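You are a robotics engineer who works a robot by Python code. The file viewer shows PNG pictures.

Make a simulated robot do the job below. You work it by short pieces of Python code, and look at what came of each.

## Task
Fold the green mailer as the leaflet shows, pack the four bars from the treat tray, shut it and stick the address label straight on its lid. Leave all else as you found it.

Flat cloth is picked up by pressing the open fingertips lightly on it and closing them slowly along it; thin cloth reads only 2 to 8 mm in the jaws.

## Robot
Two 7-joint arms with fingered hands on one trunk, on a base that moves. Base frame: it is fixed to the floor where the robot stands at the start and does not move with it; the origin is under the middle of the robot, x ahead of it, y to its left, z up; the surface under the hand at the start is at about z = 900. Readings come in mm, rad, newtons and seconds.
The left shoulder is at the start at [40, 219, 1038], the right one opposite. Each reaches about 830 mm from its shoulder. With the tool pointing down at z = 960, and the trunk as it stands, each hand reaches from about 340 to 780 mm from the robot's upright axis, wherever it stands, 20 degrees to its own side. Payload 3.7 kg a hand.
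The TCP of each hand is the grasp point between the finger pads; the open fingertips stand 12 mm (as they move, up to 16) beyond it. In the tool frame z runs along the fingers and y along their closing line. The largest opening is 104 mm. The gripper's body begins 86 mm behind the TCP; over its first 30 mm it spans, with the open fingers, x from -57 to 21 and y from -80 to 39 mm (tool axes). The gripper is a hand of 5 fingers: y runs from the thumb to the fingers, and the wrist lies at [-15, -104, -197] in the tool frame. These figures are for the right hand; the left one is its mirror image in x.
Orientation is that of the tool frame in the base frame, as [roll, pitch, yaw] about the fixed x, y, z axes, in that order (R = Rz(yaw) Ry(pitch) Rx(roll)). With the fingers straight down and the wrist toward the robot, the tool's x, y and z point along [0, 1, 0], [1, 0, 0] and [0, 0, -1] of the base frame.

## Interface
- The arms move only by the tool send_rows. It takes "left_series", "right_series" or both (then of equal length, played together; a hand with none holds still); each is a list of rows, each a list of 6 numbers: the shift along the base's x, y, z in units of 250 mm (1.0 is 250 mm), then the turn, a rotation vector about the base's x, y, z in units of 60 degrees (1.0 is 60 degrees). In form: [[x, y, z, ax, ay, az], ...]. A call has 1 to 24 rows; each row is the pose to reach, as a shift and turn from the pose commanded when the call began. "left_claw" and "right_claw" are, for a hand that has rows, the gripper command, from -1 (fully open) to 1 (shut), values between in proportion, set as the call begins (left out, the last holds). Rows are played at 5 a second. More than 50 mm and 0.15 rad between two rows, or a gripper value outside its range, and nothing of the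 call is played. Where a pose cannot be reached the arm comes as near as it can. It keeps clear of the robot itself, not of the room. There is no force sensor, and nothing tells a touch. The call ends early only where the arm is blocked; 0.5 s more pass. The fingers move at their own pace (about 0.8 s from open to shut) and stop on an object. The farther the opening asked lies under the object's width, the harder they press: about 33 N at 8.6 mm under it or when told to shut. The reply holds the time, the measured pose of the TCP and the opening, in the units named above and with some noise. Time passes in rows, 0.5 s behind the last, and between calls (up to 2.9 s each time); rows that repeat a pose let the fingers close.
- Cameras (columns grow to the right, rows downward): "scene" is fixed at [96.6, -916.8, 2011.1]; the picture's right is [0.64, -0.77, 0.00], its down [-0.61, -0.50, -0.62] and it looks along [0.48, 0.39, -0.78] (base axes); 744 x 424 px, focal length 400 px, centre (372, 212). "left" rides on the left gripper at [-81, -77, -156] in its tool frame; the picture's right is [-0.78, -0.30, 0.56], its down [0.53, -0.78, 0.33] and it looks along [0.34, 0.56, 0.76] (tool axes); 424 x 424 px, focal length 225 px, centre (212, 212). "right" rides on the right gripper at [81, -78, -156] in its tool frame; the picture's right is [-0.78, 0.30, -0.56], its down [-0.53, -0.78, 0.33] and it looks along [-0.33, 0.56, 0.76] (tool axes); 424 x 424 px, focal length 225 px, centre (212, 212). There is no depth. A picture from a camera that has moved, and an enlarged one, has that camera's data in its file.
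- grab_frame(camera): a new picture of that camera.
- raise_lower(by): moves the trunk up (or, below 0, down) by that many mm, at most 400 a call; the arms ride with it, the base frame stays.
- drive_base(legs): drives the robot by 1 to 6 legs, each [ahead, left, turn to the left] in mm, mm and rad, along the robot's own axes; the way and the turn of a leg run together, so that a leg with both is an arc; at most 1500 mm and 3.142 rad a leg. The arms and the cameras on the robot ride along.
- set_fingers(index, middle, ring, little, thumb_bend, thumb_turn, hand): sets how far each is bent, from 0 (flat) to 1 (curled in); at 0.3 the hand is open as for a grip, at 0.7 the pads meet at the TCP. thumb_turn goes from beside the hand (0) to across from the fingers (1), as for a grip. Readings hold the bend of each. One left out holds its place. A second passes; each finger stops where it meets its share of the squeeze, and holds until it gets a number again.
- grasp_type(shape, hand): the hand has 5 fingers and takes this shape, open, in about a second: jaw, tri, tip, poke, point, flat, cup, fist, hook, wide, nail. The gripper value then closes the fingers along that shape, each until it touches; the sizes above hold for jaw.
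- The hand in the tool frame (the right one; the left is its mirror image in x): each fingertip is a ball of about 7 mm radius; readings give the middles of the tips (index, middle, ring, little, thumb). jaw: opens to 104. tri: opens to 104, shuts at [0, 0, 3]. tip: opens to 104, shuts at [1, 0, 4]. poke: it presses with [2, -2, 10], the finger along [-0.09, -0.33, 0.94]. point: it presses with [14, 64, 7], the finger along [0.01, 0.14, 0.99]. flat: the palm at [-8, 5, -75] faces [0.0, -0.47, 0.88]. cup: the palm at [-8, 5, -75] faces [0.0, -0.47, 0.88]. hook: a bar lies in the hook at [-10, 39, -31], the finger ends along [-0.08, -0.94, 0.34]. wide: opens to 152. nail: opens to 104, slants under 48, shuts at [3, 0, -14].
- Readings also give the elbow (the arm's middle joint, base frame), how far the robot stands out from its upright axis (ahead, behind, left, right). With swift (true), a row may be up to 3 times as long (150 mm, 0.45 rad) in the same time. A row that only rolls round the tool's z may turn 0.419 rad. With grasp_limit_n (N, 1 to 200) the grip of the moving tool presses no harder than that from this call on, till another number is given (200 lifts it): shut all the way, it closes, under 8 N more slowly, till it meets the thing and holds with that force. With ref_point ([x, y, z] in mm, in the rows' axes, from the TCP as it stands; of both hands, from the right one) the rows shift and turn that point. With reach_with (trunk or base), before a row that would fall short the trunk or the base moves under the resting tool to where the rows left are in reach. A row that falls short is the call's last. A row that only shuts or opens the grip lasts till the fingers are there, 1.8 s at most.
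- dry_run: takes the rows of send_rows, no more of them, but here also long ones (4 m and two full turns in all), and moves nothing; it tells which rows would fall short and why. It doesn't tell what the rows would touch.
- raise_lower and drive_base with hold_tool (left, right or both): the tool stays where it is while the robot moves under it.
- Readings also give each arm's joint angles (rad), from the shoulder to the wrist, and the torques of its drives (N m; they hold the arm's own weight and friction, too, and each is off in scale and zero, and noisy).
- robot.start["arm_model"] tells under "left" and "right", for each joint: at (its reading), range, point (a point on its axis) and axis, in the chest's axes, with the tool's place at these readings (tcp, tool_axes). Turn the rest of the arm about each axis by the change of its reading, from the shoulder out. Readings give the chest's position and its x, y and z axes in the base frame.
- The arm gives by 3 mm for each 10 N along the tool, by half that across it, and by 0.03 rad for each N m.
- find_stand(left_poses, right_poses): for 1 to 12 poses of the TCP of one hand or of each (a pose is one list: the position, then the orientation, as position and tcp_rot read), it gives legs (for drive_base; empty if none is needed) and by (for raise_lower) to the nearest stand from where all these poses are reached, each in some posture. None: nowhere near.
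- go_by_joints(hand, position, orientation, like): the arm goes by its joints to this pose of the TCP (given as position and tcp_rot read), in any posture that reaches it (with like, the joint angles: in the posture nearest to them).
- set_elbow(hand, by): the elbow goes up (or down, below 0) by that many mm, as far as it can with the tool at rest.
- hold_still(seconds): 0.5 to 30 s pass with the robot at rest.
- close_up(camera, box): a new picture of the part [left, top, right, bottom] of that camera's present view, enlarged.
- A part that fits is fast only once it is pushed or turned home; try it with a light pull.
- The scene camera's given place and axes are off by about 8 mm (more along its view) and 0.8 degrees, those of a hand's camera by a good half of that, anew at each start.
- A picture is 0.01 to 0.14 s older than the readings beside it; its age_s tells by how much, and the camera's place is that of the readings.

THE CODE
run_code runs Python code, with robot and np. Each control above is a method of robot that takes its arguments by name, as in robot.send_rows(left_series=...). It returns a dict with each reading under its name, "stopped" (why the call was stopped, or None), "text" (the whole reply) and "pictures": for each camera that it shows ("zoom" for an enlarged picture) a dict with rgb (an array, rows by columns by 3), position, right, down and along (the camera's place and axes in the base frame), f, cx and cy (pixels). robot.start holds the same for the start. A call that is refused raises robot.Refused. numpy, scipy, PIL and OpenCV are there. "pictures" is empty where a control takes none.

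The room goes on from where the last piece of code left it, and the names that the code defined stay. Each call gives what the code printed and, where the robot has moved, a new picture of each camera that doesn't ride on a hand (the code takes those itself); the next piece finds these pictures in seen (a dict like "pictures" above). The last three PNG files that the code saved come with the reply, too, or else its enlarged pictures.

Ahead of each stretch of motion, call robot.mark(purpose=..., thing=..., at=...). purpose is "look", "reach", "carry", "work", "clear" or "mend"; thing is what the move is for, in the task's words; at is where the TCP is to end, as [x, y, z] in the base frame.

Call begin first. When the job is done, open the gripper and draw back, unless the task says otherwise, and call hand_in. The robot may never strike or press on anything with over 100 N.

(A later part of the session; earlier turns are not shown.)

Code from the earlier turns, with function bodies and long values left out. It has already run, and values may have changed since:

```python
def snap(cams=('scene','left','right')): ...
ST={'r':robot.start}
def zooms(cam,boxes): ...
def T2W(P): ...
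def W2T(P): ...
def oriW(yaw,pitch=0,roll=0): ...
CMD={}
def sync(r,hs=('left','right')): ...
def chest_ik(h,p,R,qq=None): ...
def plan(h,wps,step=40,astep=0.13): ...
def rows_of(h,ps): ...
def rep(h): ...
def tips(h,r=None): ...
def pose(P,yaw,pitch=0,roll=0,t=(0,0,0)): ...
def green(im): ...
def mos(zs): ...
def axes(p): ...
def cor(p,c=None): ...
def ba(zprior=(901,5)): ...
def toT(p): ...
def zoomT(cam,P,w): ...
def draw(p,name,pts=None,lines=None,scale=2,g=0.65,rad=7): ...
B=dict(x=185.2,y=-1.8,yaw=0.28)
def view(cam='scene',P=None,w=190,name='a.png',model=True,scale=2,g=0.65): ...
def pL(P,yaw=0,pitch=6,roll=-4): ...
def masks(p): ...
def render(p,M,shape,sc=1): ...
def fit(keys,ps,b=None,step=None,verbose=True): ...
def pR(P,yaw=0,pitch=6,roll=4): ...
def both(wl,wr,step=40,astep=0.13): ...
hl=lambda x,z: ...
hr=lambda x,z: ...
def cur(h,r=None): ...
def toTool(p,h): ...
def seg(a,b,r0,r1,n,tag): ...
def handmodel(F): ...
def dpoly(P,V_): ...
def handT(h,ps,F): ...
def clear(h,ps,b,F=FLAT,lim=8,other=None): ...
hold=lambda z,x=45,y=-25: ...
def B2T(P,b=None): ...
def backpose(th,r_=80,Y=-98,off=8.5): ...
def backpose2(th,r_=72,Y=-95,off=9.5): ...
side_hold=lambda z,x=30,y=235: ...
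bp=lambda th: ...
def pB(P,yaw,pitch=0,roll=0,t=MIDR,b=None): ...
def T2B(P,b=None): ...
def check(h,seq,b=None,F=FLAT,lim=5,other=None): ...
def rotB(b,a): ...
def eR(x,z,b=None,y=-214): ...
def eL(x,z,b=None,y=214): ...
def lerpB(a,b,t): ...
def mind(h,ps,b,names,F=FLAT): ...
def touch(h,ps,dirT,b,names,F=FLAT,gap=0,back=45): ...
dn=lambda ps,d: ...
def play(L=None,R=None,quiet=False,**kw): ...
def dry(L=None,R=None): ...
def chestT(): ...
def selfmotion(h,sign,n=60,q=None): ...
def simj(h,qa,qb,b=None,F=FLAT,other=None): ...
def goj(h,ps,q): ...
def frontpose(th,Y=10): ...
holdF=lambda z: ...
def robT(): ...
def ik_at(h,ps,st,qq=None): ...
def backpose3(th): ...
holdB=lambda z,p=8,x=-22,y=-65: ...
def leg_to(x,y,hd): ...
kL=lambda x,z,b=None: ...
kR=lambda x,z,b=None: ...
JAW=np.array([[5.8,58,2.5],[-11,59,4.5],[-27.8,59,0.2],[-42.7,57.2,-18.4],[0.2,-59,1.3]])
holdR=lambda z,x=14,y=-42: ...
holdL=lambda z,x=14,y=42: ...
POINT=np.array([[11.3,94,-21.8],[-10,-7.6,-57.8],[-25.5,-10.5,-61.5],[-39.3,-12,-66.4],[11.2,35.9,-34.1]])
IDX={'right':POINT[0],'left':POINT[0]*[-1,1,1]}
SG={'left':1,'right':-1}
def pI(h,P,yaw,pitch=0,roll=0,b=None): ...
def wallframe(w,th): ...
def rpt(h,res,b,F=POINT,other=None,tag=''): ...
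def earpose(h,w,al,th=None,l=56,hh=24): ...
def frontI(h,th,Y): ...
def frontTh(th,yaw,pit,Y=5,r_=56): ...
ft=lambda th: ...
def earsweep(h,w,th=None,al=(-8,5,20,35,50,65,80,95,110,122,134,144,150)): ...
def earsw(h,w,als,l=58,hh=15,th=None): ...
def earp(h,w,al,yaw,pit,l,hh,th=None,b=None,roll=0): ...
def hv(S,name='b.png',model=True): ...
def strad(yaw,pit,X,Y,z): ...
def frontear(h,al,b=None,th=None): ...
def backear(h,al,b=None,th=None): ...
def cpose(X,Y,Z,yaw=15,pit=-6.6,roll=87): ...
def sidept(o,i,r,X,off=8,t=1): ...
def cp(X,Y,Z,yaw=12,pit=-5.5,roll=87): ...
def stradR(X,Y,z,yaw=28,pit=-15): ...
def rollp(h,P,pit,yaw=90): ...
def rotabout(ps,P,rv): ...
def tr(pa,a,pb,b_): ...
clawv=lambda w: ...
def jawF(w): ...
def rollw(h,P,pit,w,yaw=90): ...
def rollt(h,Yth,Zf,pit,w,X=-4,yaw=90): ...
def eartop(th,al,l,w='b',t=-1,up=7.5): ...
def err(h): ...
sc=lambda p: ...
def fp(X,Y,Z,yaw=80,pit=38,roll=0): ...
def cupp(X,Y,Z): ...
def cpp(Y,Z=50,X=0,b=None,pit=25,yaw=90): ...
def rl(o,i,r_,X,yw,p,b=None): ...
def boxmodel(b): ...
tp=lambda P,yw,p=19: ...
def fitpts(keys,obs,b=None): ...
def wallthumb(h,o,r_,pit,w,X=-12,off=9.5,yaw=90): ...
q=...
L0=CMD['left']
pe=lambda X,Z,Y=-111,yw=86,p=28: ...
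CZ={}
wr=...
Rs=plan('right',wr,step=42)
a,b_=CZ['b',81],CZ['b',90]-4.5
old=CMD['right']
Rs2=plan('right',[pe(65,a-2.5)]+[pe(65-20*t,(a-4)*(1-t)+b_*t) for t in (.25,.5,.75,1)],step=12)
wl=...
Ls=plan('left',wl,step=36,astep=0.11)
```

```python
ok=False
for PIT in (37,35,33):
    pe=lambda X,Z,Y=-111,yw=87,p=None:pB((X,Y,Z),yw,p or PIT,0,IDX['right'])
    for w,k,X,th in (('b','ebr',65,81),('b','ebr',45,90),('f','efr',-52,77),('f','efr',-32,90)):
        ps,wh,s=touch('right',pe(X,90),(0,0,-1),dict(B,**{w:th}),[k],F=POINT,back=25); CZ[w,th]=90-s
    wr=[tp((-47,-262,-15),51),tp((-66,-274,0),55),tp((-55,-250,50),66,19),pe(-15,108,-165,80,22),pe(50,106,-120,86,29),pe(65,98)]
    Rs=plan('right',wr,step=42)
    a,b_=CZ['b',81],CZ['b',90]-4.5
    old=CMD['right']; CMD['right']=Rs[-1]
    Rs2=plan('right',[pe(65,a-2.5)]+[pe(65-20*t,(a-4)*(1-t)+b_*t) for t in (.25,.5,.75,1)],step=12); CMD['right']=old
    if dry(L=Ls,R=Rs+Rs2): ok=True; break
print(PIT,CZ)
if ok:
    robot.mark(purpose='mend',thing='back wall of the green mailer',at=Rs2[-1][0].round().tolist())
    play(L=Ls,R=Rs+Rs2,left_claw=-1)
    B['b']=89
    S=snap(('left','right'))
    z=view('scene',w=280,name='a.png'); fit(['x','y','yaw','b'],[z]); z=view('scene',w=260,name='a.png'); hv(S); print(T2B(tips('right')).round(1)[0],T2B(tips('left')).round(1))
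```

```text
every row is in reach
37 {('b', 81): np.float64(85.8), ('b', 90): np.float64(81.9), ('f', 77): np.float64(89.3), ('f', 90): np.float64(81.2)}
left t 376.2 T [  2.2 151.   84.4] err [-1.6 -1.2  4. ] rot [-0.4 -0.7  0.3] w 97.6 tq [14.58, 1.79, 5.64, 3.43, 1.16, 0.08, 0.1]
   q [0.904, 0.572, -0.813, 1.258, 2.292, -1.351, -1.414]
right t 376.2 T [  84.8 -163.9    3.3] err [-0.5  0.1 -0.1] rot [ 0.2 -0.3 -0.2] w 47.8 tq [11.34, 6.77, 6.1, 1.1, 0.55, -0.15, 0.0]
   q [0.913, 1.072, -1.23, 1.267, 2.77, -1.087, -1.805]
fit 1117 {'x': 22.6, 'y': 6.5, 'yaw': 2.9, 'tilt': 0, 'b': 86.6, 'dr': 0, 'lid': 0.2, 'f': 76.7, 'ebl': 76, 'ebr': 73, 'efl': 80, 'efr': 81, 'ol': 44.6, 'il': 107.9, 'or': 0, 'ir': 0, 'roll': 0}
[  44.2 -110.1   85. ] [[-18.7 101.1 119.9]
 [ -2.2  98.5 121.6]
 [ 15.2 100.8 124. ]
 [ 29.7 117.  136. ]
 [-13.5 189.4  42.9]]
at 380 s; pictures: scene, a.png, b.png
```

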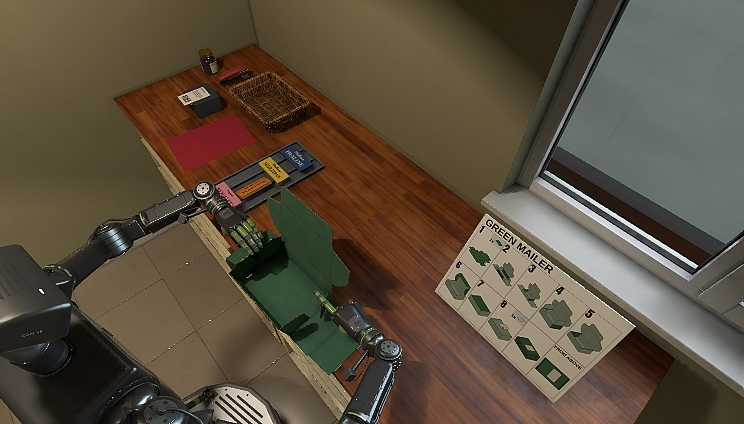

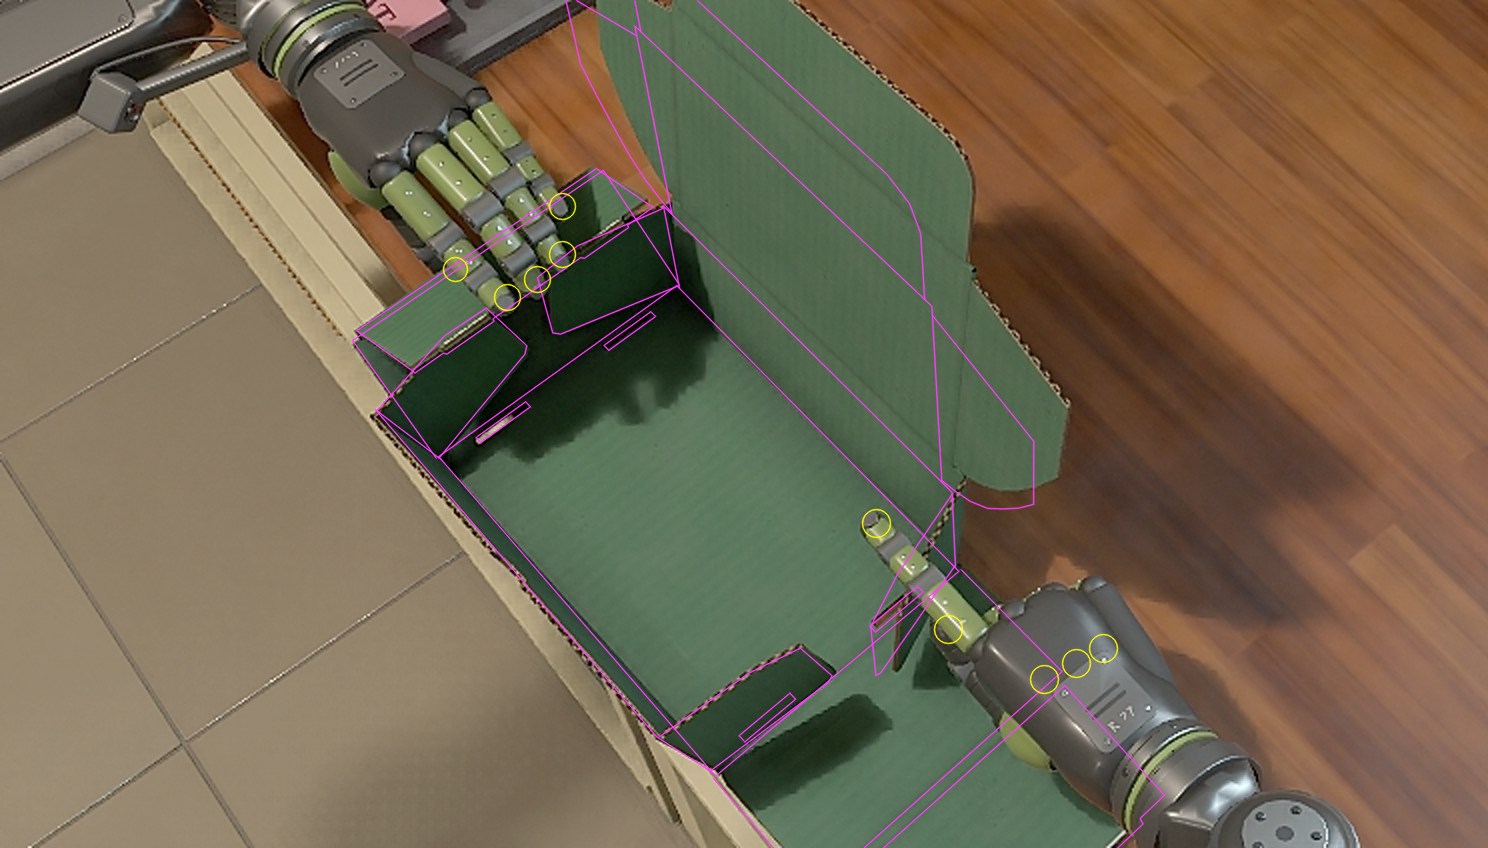

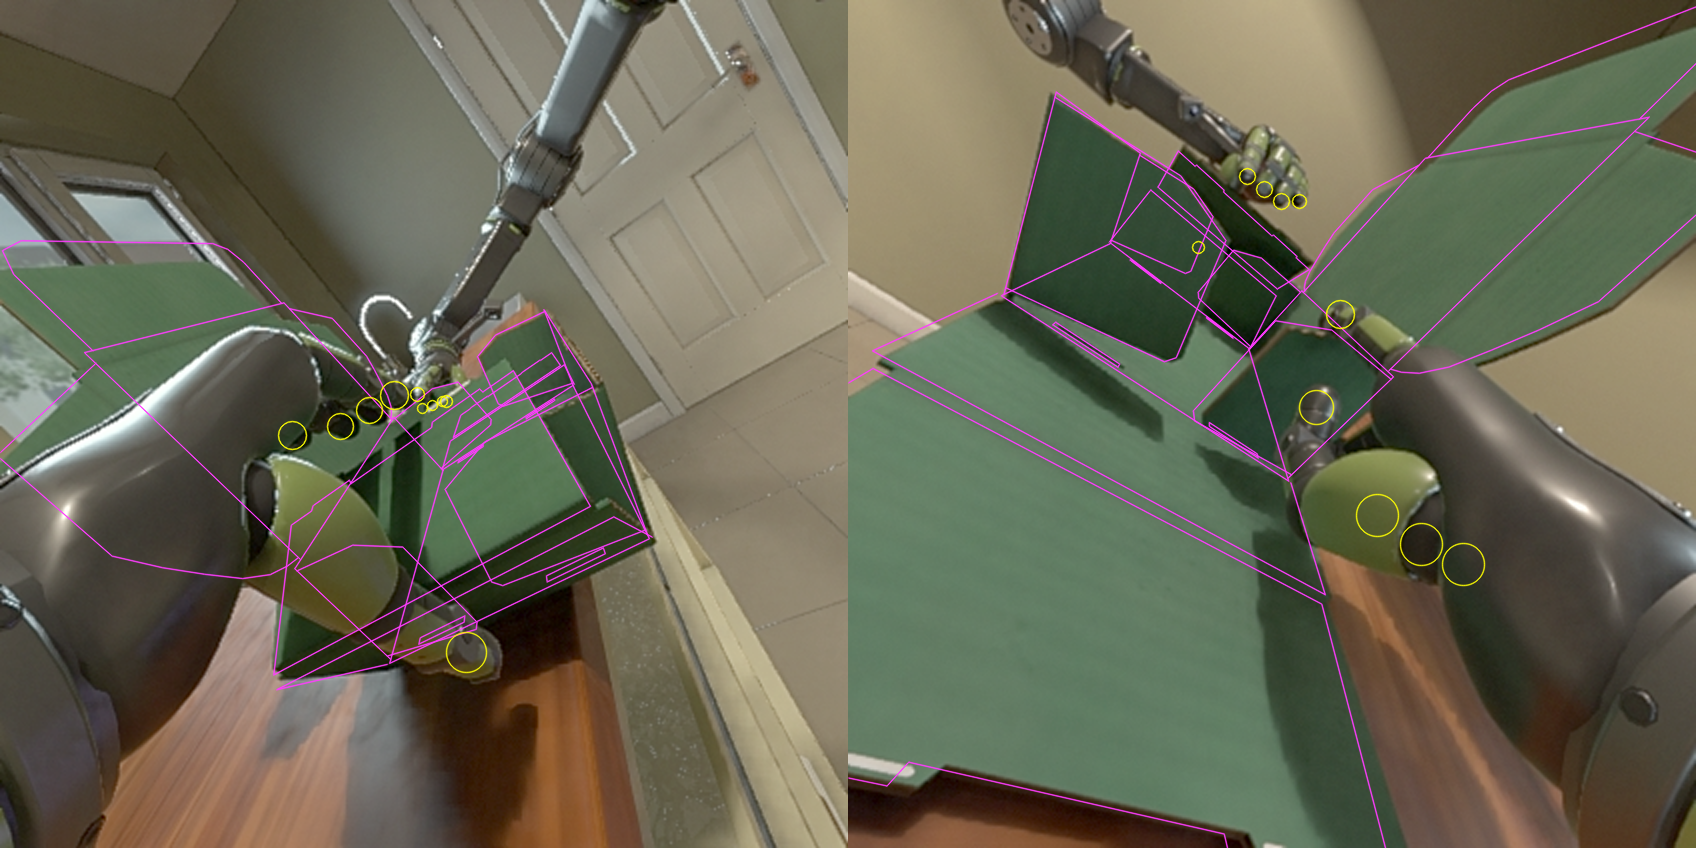

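```python
def upd():
    r=robot.grab_frame(camera='scene'); 
    if 'left_position' in r: ST['r']=r
    return r
r=upd(); print([k for k in r][:40]); rep('left'); rep('right')
S=snap(('left','right'))
B.update(b=81,ebr=63)
z=view('scene',w=280,name='a.png'); fit(['x','y','yaw','b'],[z]); 
z3=zoomT('scene',B2T((30,-125,60)),124); draw(z3,'a.png',g=0.55,pts=tips('right'),lines=[boxmodel(B)[k] for k in ('ebr','efr','f','b')])
z4=zoomT('right',B2T((50,-135,60)),200); draw(z4,'b.png',g=0.55,pts=tips('right'),lines=[boxmodel(B)[k] for k in ('ebr','b')]);
```

```text
['stopped', 'text', 'taken', 'pictures']
left t 376.2 T [  2.2 151.   84.4] err [-1.6 -1.2  4. ] rot [-0.4 -0.7  0.3] w 97.6 tq [14.58, 1.79, 5.64, 3.43, 1.16, 0.08, 0.1]
right t 376.2 T [  84.8 -163.9    3.3] err [-0.5  0.1 -0.1] rot [ 0.2 -0.3 -0.2] w 47.8 tq [11.34, 6.77, 6.1, 1.1, 0.55, -0.15, 0.0]
fit 1089 {'x': 23.7, 'y': 7.8, 'yaw': 3.6, 'tilt': 0, 'b': 80.2, 'dr': 0, 'lid': 0.2, 'f': 76.7, 'ebl': 76, 'ebr': 63, 'efl': 80, 'efr': 81, 'ol': 44.6, 'il': 107.9, 'or': 0, 'ir': 0, 'roll': 0}
at 387 s; pictures: a.png, b.png
```

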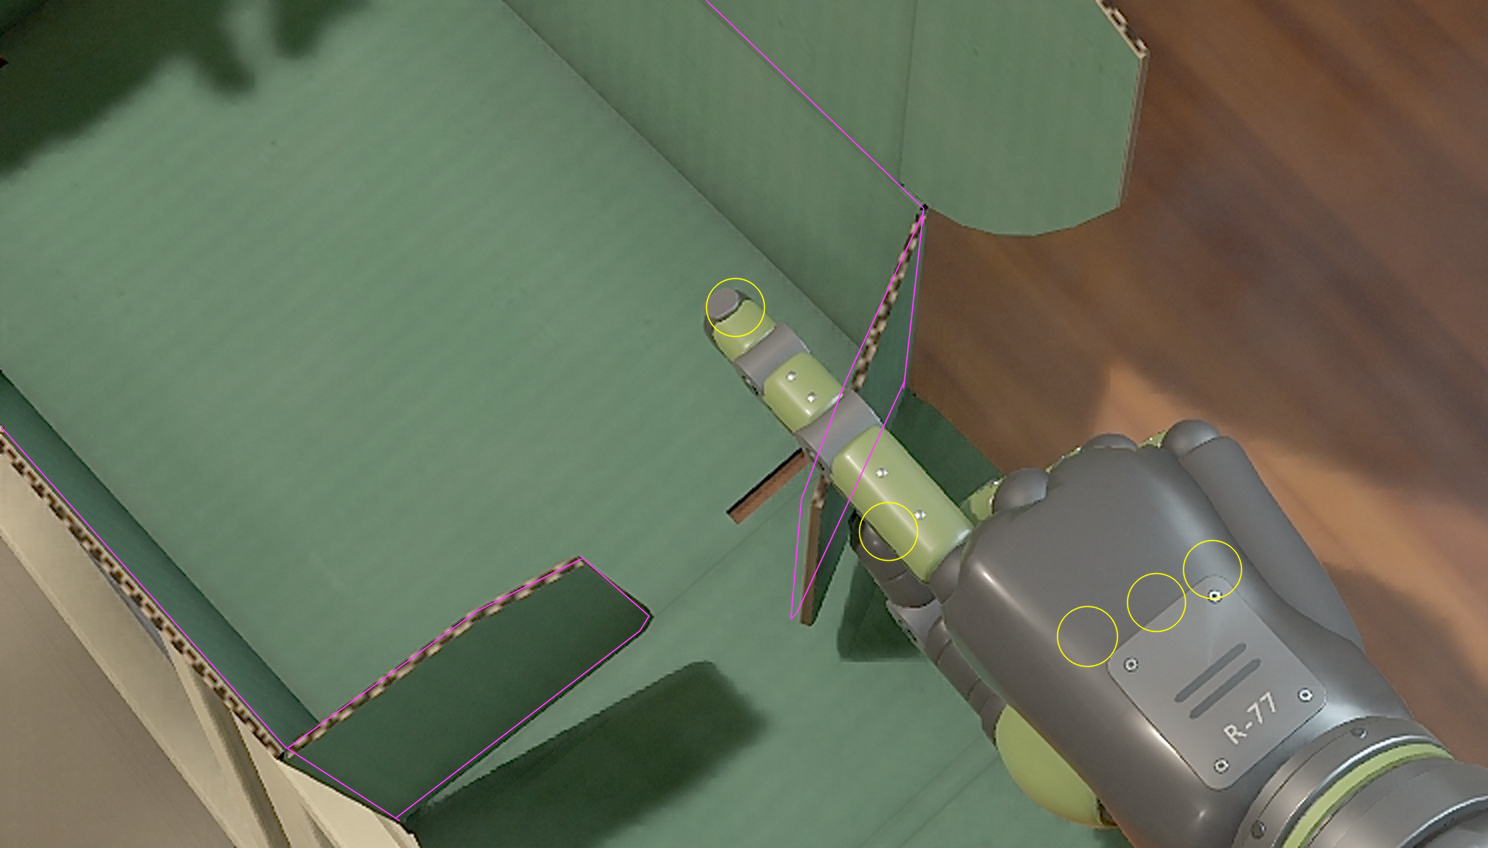

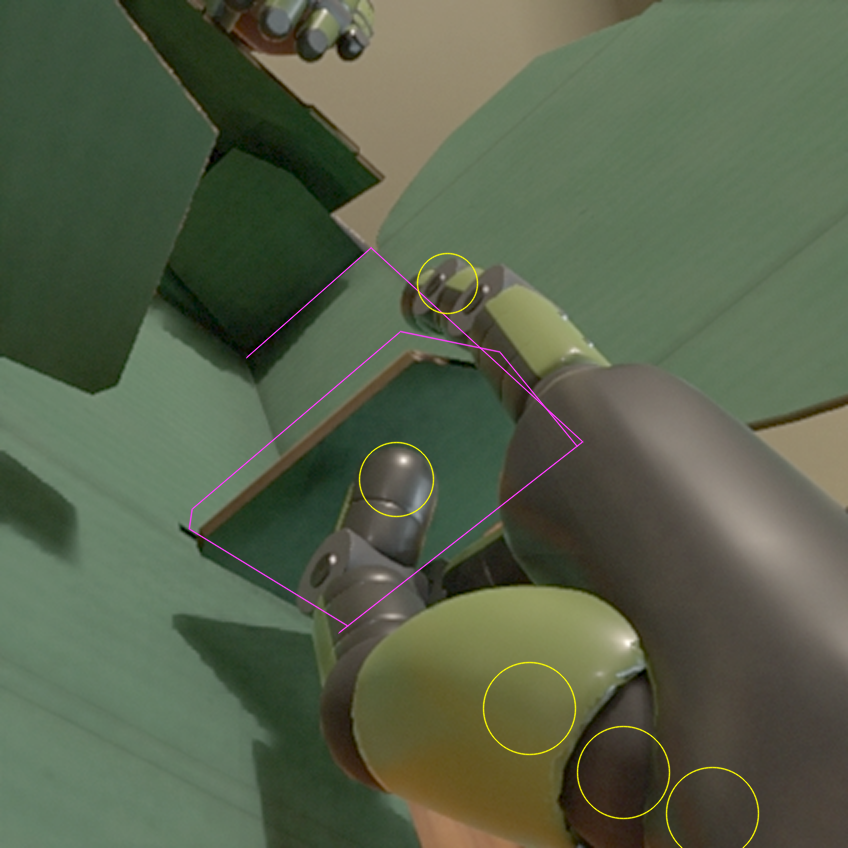

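```python
B.update(ebr=60)
WIDE=np.array([[6,82,-11],[-11,85,-9],[-28,83,-14],[-43,74,-32],[0,-83,-12.]])
sp=lambda X,Y,Z,yw=4,p=5,ro=0:pB((X,Y,Z),yw,p,ro,(0,0,0))
wr=[pe(44,100),pe(35,122,-105,78,26),pB((-5,-140,112),45,12,0,(0,0,0)),sp(-26,-116,118)]
Rs=plan('right',wr,step=40,astep=0.14)
q=ST['r']['right_joint angles']
for ps in Rs: q,e,er=chest_ik('right',*ps,qq=q); print(np.round(q,2),round(e),clear('right',ps,B,F=POINT,lim=10))
for ps in (sp(-26,-116,118),sp(-25,-112,70)):
    q,e,er=chest_ik('right',*ps,qq=q); print(np.round(q,2),round(e),T2B(W2T(WIDE@ps[1].T+ps[0])).round().tolist(),clear('right',ps,B,F=WIDE,lim=15))
dry(R=Rs+[sp(-25,-112,70)])
```

```text
[ 0.96  1.08 -1.23  1.28  2.75 -1.1  -1.75] 0 {'ebr': ('thumb', 4.9)}
[ 1.02  1.19 -1.27  1.48  2.66 -0.94 -1.59] 0 {}
[ 1.1   1.28 -1.32  1.65  2.52 -0.81 -1.38] 0 {}
[ 1.17  1.33 -1.37  1.8   2.36 -0.67 -1.13] 0 {}
[ 1.27  1.37 -1.44  1.93  2.1  -0.57 -0.77] 0 {}
[ 1.37  1.38 -1.51  2.04  1.76 -0.54 -0.33] 0 {}
[ 1.43  1.37 -1.52  2.14  1.43 -0.61  0.1 ] 0 {}
[ 1.47  1.33 -1.51  2.23  1.21 -0.75  0.43] 0 {}
[ 1.48  1.31 -1.5   2.28  1.06 -0.86  0.67] 0 {}
[ 1.48  1.26 -1.49  2.33  0.96 -0.99  0.88] 0 {}
[ 1.49  1.2  -1.48  2.36  0.9  -1.13  1.05] 0 {}
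[ 1.5   1.14 -1.48  2.38  0.86 -1.28  1.21] 0 {}
[ 1.51  1.06 -1.48  2.38  0.85 -1.43  1.35] 0 {}
[ 1.52  0.98 -1.48  2.38  0.86 -1.57  1.48] 0 {}
[ 1.52  0.98 -1.48  2.38  0.86 -1.57  1.48] 0 [[54.0, -104.0, 136.0], [58.0, -121.0, 134.0], [57.0, -138.0, 139.0], [48.0, -154.0, 156.0], [-110.0, -122.0, 123.0]] {}
[ 1.42  0.97 -1.56  2.36  0.7  -1.51  1.53] 0 [[55.0, -100.0, 88.0], [59.0, -117.0, 86.0], [58.0, -134.0, 91.0], [49.0, -150.0, 108.0], [-109.0, -118.0, 75.0]] {'f': ('thumb', 3.2), 'efr': ('thumb', 3.5), 'ebr': ('ring', 4.5)}
every row is in reach
at 390 s; pictures: scene
```

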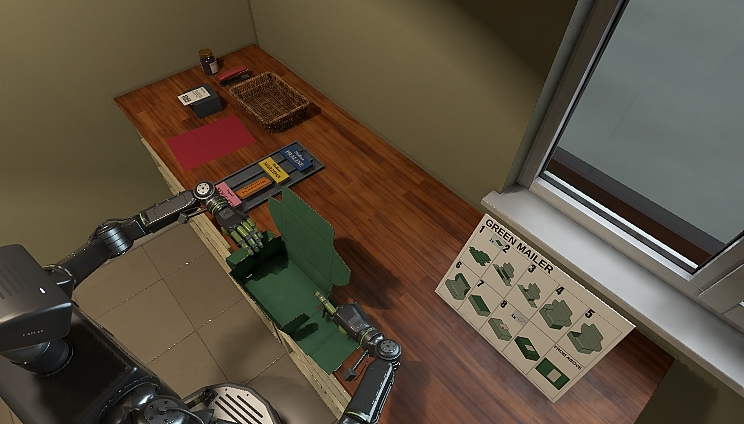

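```python
wr=[pe(44,100),pe(35,120,-105,78,26),pB((-5,-138,110),45,12,0,(0,0,0)),sp(-26,-116,108,3)]
Rs=plan('right',wr,step=40,astep=0.145)
robot.mark(purpose='mend',thing='front and back walls of the green mailer',at=Rs[-1][0].round().tolist())
play(R=Rs)
if ST['ok']:
    r=robot.grasp_type(shape='wide',hand='right'); ST['r']=r; print(r['right_fingertips'],r['right_bend'],r['right_grip_width']); rep('left')
    B.update(ebr=66)
    S=snap(('left','right'))
    z=view('scene',w=280,name='a.png'); fit(['x','y','yaw','b'],[z]); z=view('scene',w=260,name='a.png'); hv(S); print(T2B(tips('right')).round(1))
```

```text
right t 393.9 T [   3.1 -108.3  106.8] err [-1.9  1.3 -1.2] rot [-0.2 -0.2  0.1] w 45.5 tq [10.66, 0.97, 5.41, 0.43, -0.89, 0.08, 0.08]
   q [1.358, 0.962, -1.33, 2.391, 0.796, -1.651, 1.454]
[[6.4, 82.8, -14.5], [-10.8, 79.7, -10.9], [-26.9, 74.0, -10.0], [-46.1, 69.5, -27.9], [-0.1, -80.3, -10.6]] [0.14, 0.18, 0.2, 0.14, 0.0, 0.83] 126.7
left t 395.1 T [  2.8 152.2  84.1] err [-0.9  0.   3.7] rot [-0.4 -0.7  0.3] w 97.6 tq [14.61, 2.36, 5.05, 3.58, 1.16, 0.19, 0.14]
fit 1146 {'x': 24.0, 'y': 8.2, 'yaw': 3.6, 'tilt': 0, 'b': 80.5, 'dr': 0, 'lid': 0.2, 'f': 76.7, 'ebl': 76, 'ebr': 66, 'efl': 80, 'efr': 81, 'ol': 44.6, 'il': 107.9, 'or': 0, 'ir': 0, 'roll': 0}
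[[  52.5 -104.3  128.4]
 [  50.6 -121.6  124.6]
 [  45.9 -138.   123.3]
 [  40.9 -157.4  140.8]
 [-109.  -119.6  110. ]]
at 400 s; pictures: scene, a.png, b.png
```

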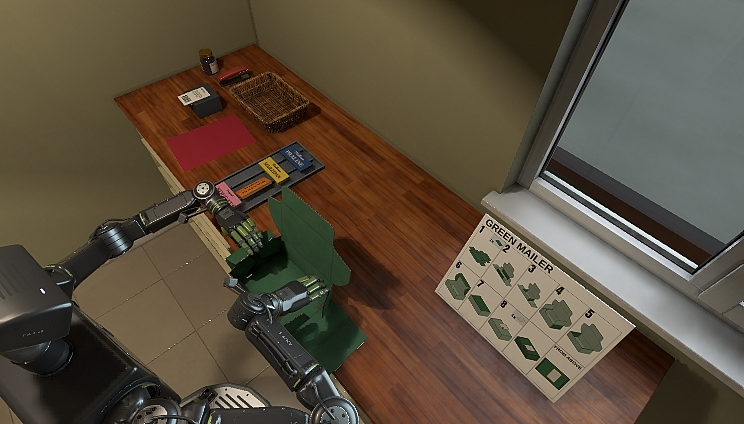

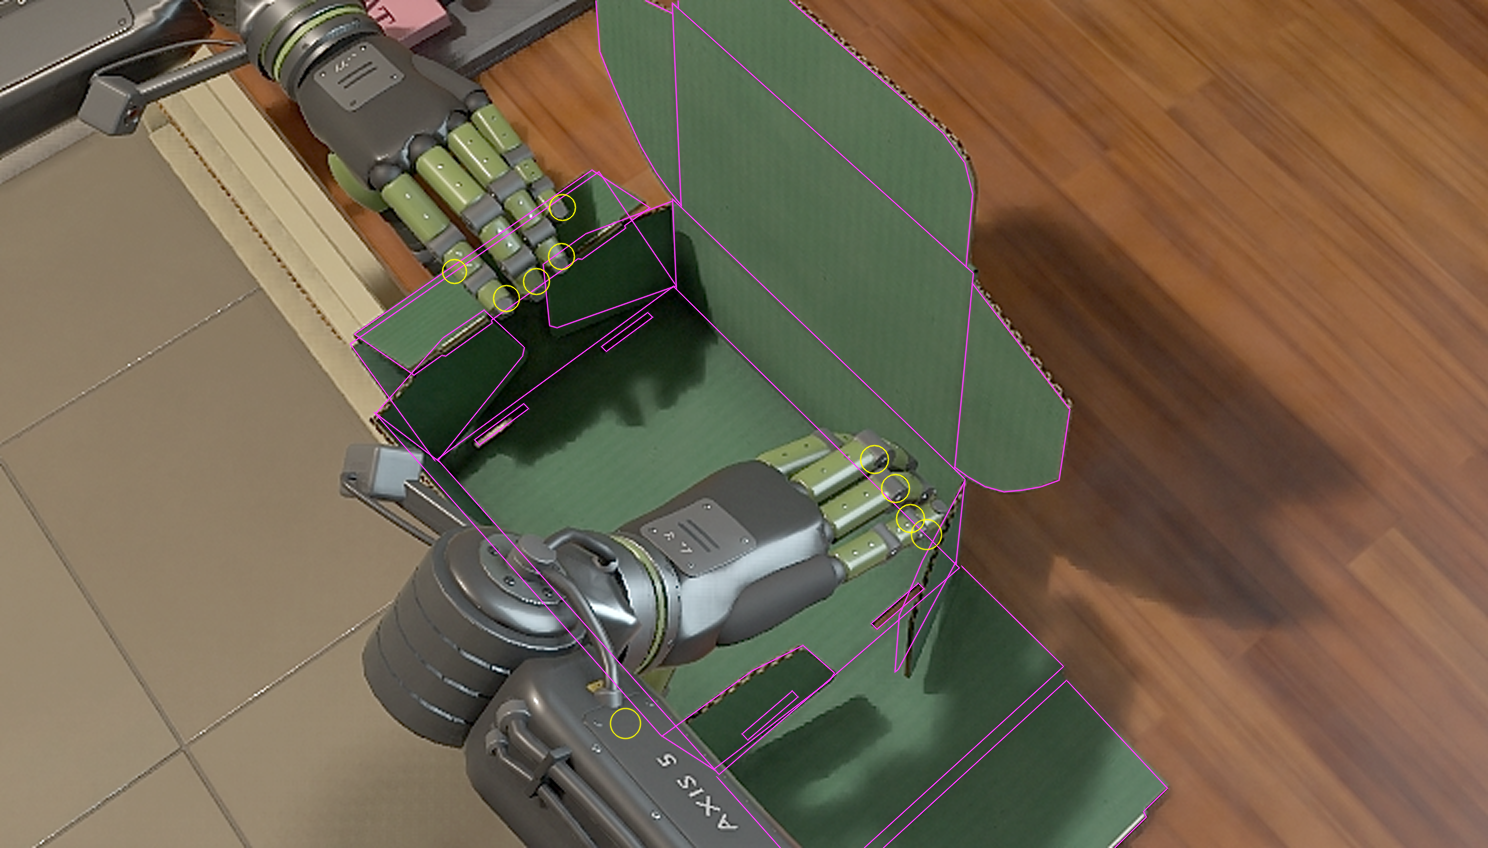

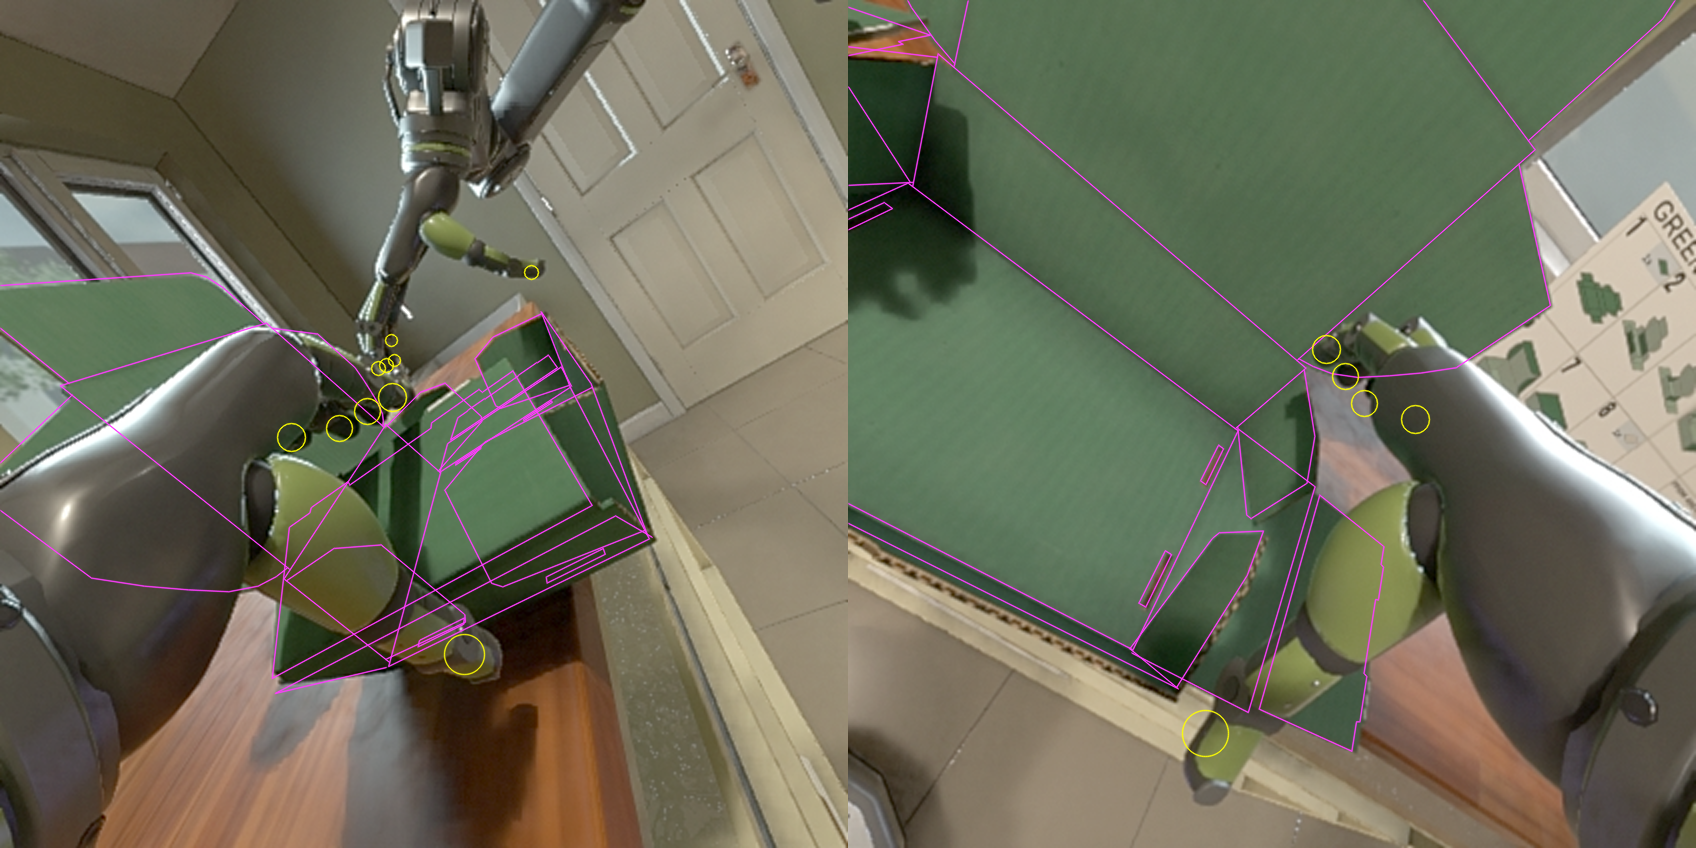

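```python
B.update(ebr=63)
WIDE=np.array([[6.4,85,-16],[-11,87,-15],[-27.5,84,-18],[-46,72,-31],[0,-88,-14.]])
for ro in (-7,7):
    ps=sp(-26,-119,66,-3,4,ro); print(ro,T2B(W2T(WIDE@ps[1].T+ps[0])).round().tolist())
ro=min((-7,7),key=lambda ro:W2T(WIDE[2]@sp(-26,-119,66,-3,4,ro)[1].T+sp(-26,-119,66,-3,4,ro)[0])[2]); RO=ro
tg=sp(-27,-117,68,-3,4,RO); print(clear('right',tg,B,F=WIDE,lim=12),np.round(chest_ik('right',*tg)[0],2))
Rs=plan('right',[sp(-27,-117,82,-3,4,RO),tg],step=16)
robot.mark(purpose='mend',thing='front and back walls of the green mailer',at=Rs[-1][0].round().tolist())
if dry(R=Rs):
    play(R=Rs); r=ST['r']; print(r['right_fingertips'],r['right_bend'])
    S=snap(('left','right')); hv(S); print(T2B(tips('right')).round(1))
    z3=zoomT('scene',B2T((30,-125,60)),124); draw(z3,'a.png',g=0.55,pts=tips('right'),lines=[boxmodel(B)[k] for k in ('ebr','efr','f','b')])
```

```text
-7 [[58.0, -115.0, 87.0], [59.0, -133.0, 88.0], [55.0, -148.0, 93.0], [41.0, -164.0, 107.0], [-115.0, -113.0, 74.0]]
7 [[58.0, -119.0, 89.0], [59.0, -136.0, 86.0], [55.0, -153.0, 86.0], [41.0, -172.0, 96.0], [-115.0, -116.0, 74.0]]
{'f': ('thumb', 10.0), 'efr': ('thumb', 11.4), 'ebr': ('middle', 0.3)} [ 1.23  1.02 -1.35  2.38  0.68 -1.53  1.59]
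every row is in reach
right t 401.9 T [   2.8 -110.7   68.6] err [-1.6 -0.4  0.6] rot [-0.4 -0.   0.5] w 151.4 tq [10.91, 2.05, 6.07, 0.95, -0.75, 0.22, -0.01]
   q [1.223, 1.016, -1.347, 2.389, 0.672, -1.538, 1.587]
[[6.4, 82.8, -14.5], [-11.1, 83.0, -12.6], [-26.5, 83.8, -16.7], [-45.2, 76.8, -36.7], [-0.1, -84.0, -16.0]] [0.14, 0.16, 0.13, 0.0, 0.0, 1.0]
[[  53.  -116.2   89.5]
 [  52.7 -133.3   85.6]
 [  52.7 -149.1   88. ]
 [  43.5 -169.6  105.2]
 [-113.6 -115.5   78.6]]
at 405 s; pictures: scene, b.png, a.png
```

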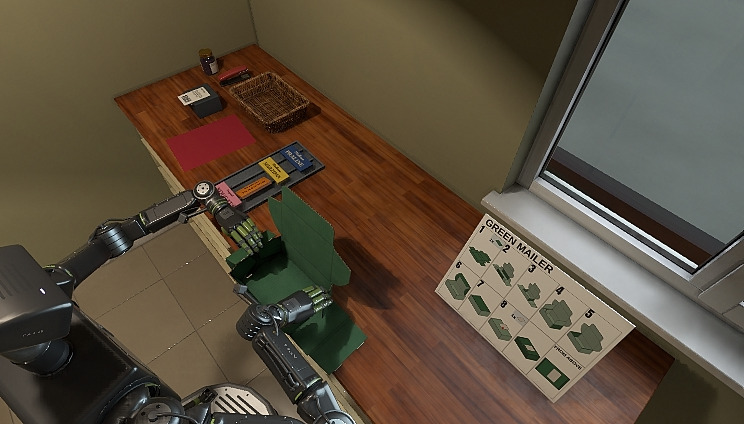

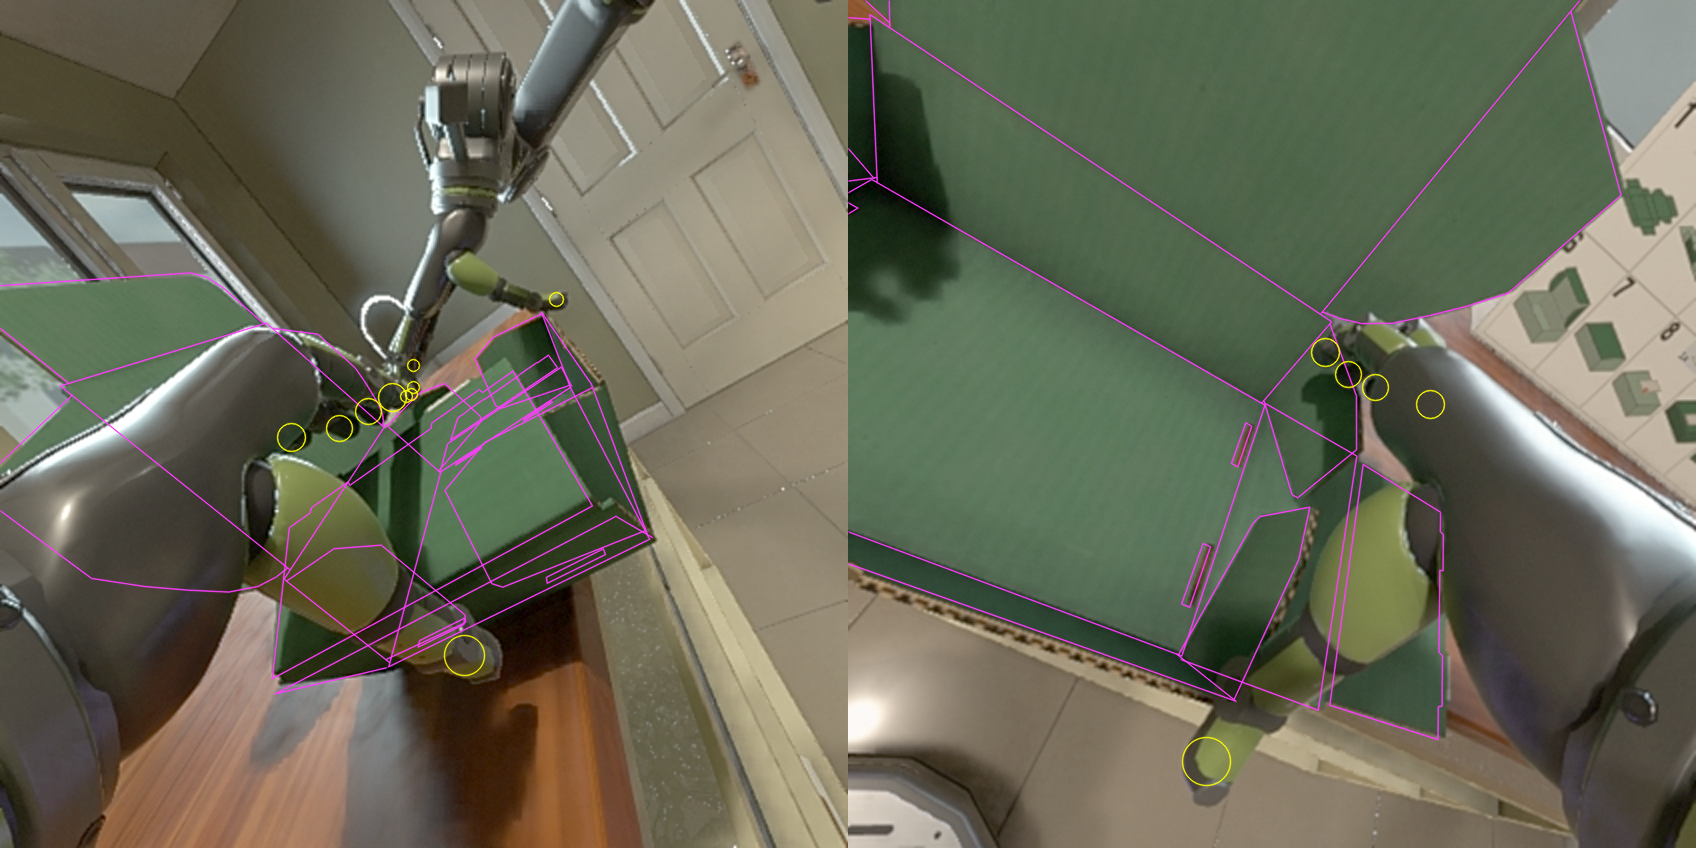

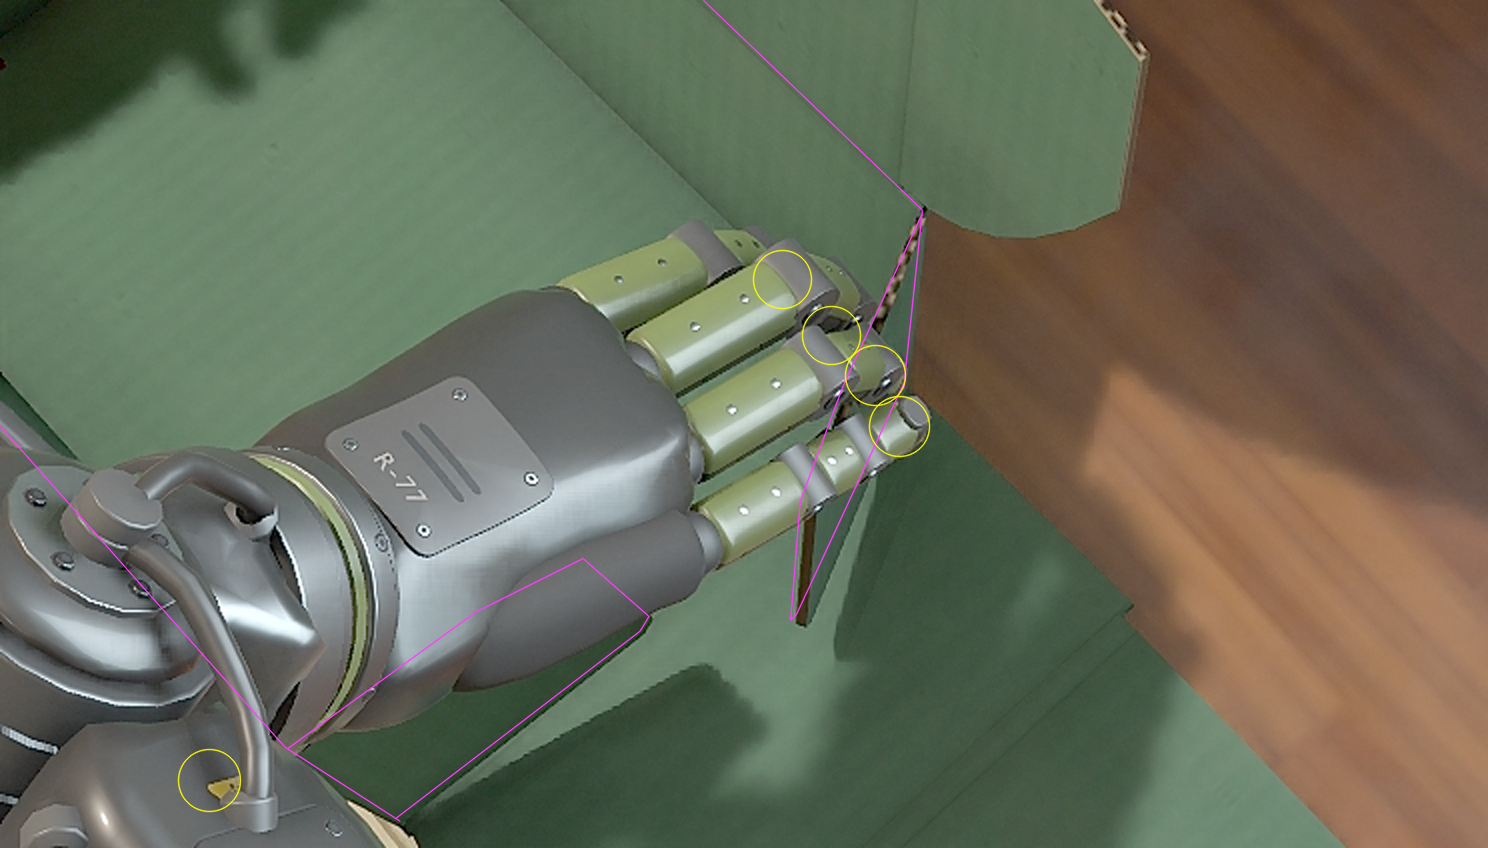

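```python
Rs=plan('right',[sp(-27,-116,66,-4,3.5,RO),sp(-28,-113,66,-4.5,3,RO),sp(-28,-112,66,-4.5,3,RO)],step=16)
Rs+=[Rs[-1]]
robot.mark(purpose='mend',thing='front and back walls of the green mailer',at=Rs[-1][0].round().tolist())
play(R=Rs,right_claw=1-2*128/152); r=ST['r']; print(r['right_fingertips'],r['right_bend'])
B.update(f=88,b=88,ebr=66)
S=snap(('left','right')); 
z=view('scene',w=280,name='a.png'); fit(['x','y','yaw','b'],[z]); z=view('scene',w=260,name='a.png'); hv(S); print(T2B(tips('right')).round(1))
```

```text
right t 407.1 T [   0.6 -103.8   67. ] err [-2.5  1.5  1. ] rot [-0.5 -0.3  0.3] w 143.3 tq [10.16, 1.26, 4.71, 0.92, -0.7, 0.08, 0.13]
   q [1.222, 0.979, -1.346, 2.377, 0.681, -1.581, 1.62]
[[6.3, 75.0, -9.0], [-10.1, 76.9, -9.3], [-27.6, 74.3, -9.2], [-44.5, 69.7, -29.2], [-1.4, -77.0, -9.2]] [0.2, 0.2, 0.19, 0.12, 0.0, 1.0]
fit 1404 {'x': 26.6, 'y': 9.3, 'yaw': 2.8, 'tilt': 0, 'b': 86.6, 'dr': 0, 'lid': 0.2, 'f': 88, 'ebl': 76, 'ebr': 66, 'efl': 80, 'efr': 81, 'ol': 44.6, 'il': 107.9, 'or': 0, 'ir': 0, 'roll': 0}
[[  43.  -110.9   81. ]
 [  44.  -127.3   79.5]
 [  40.5 -144.5   77.3]
 [  33.8 -163.2   95. ]
 [-108.9 -109.5   71.5]]
at 411 s; pictures: scene, a.png, b.png
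```

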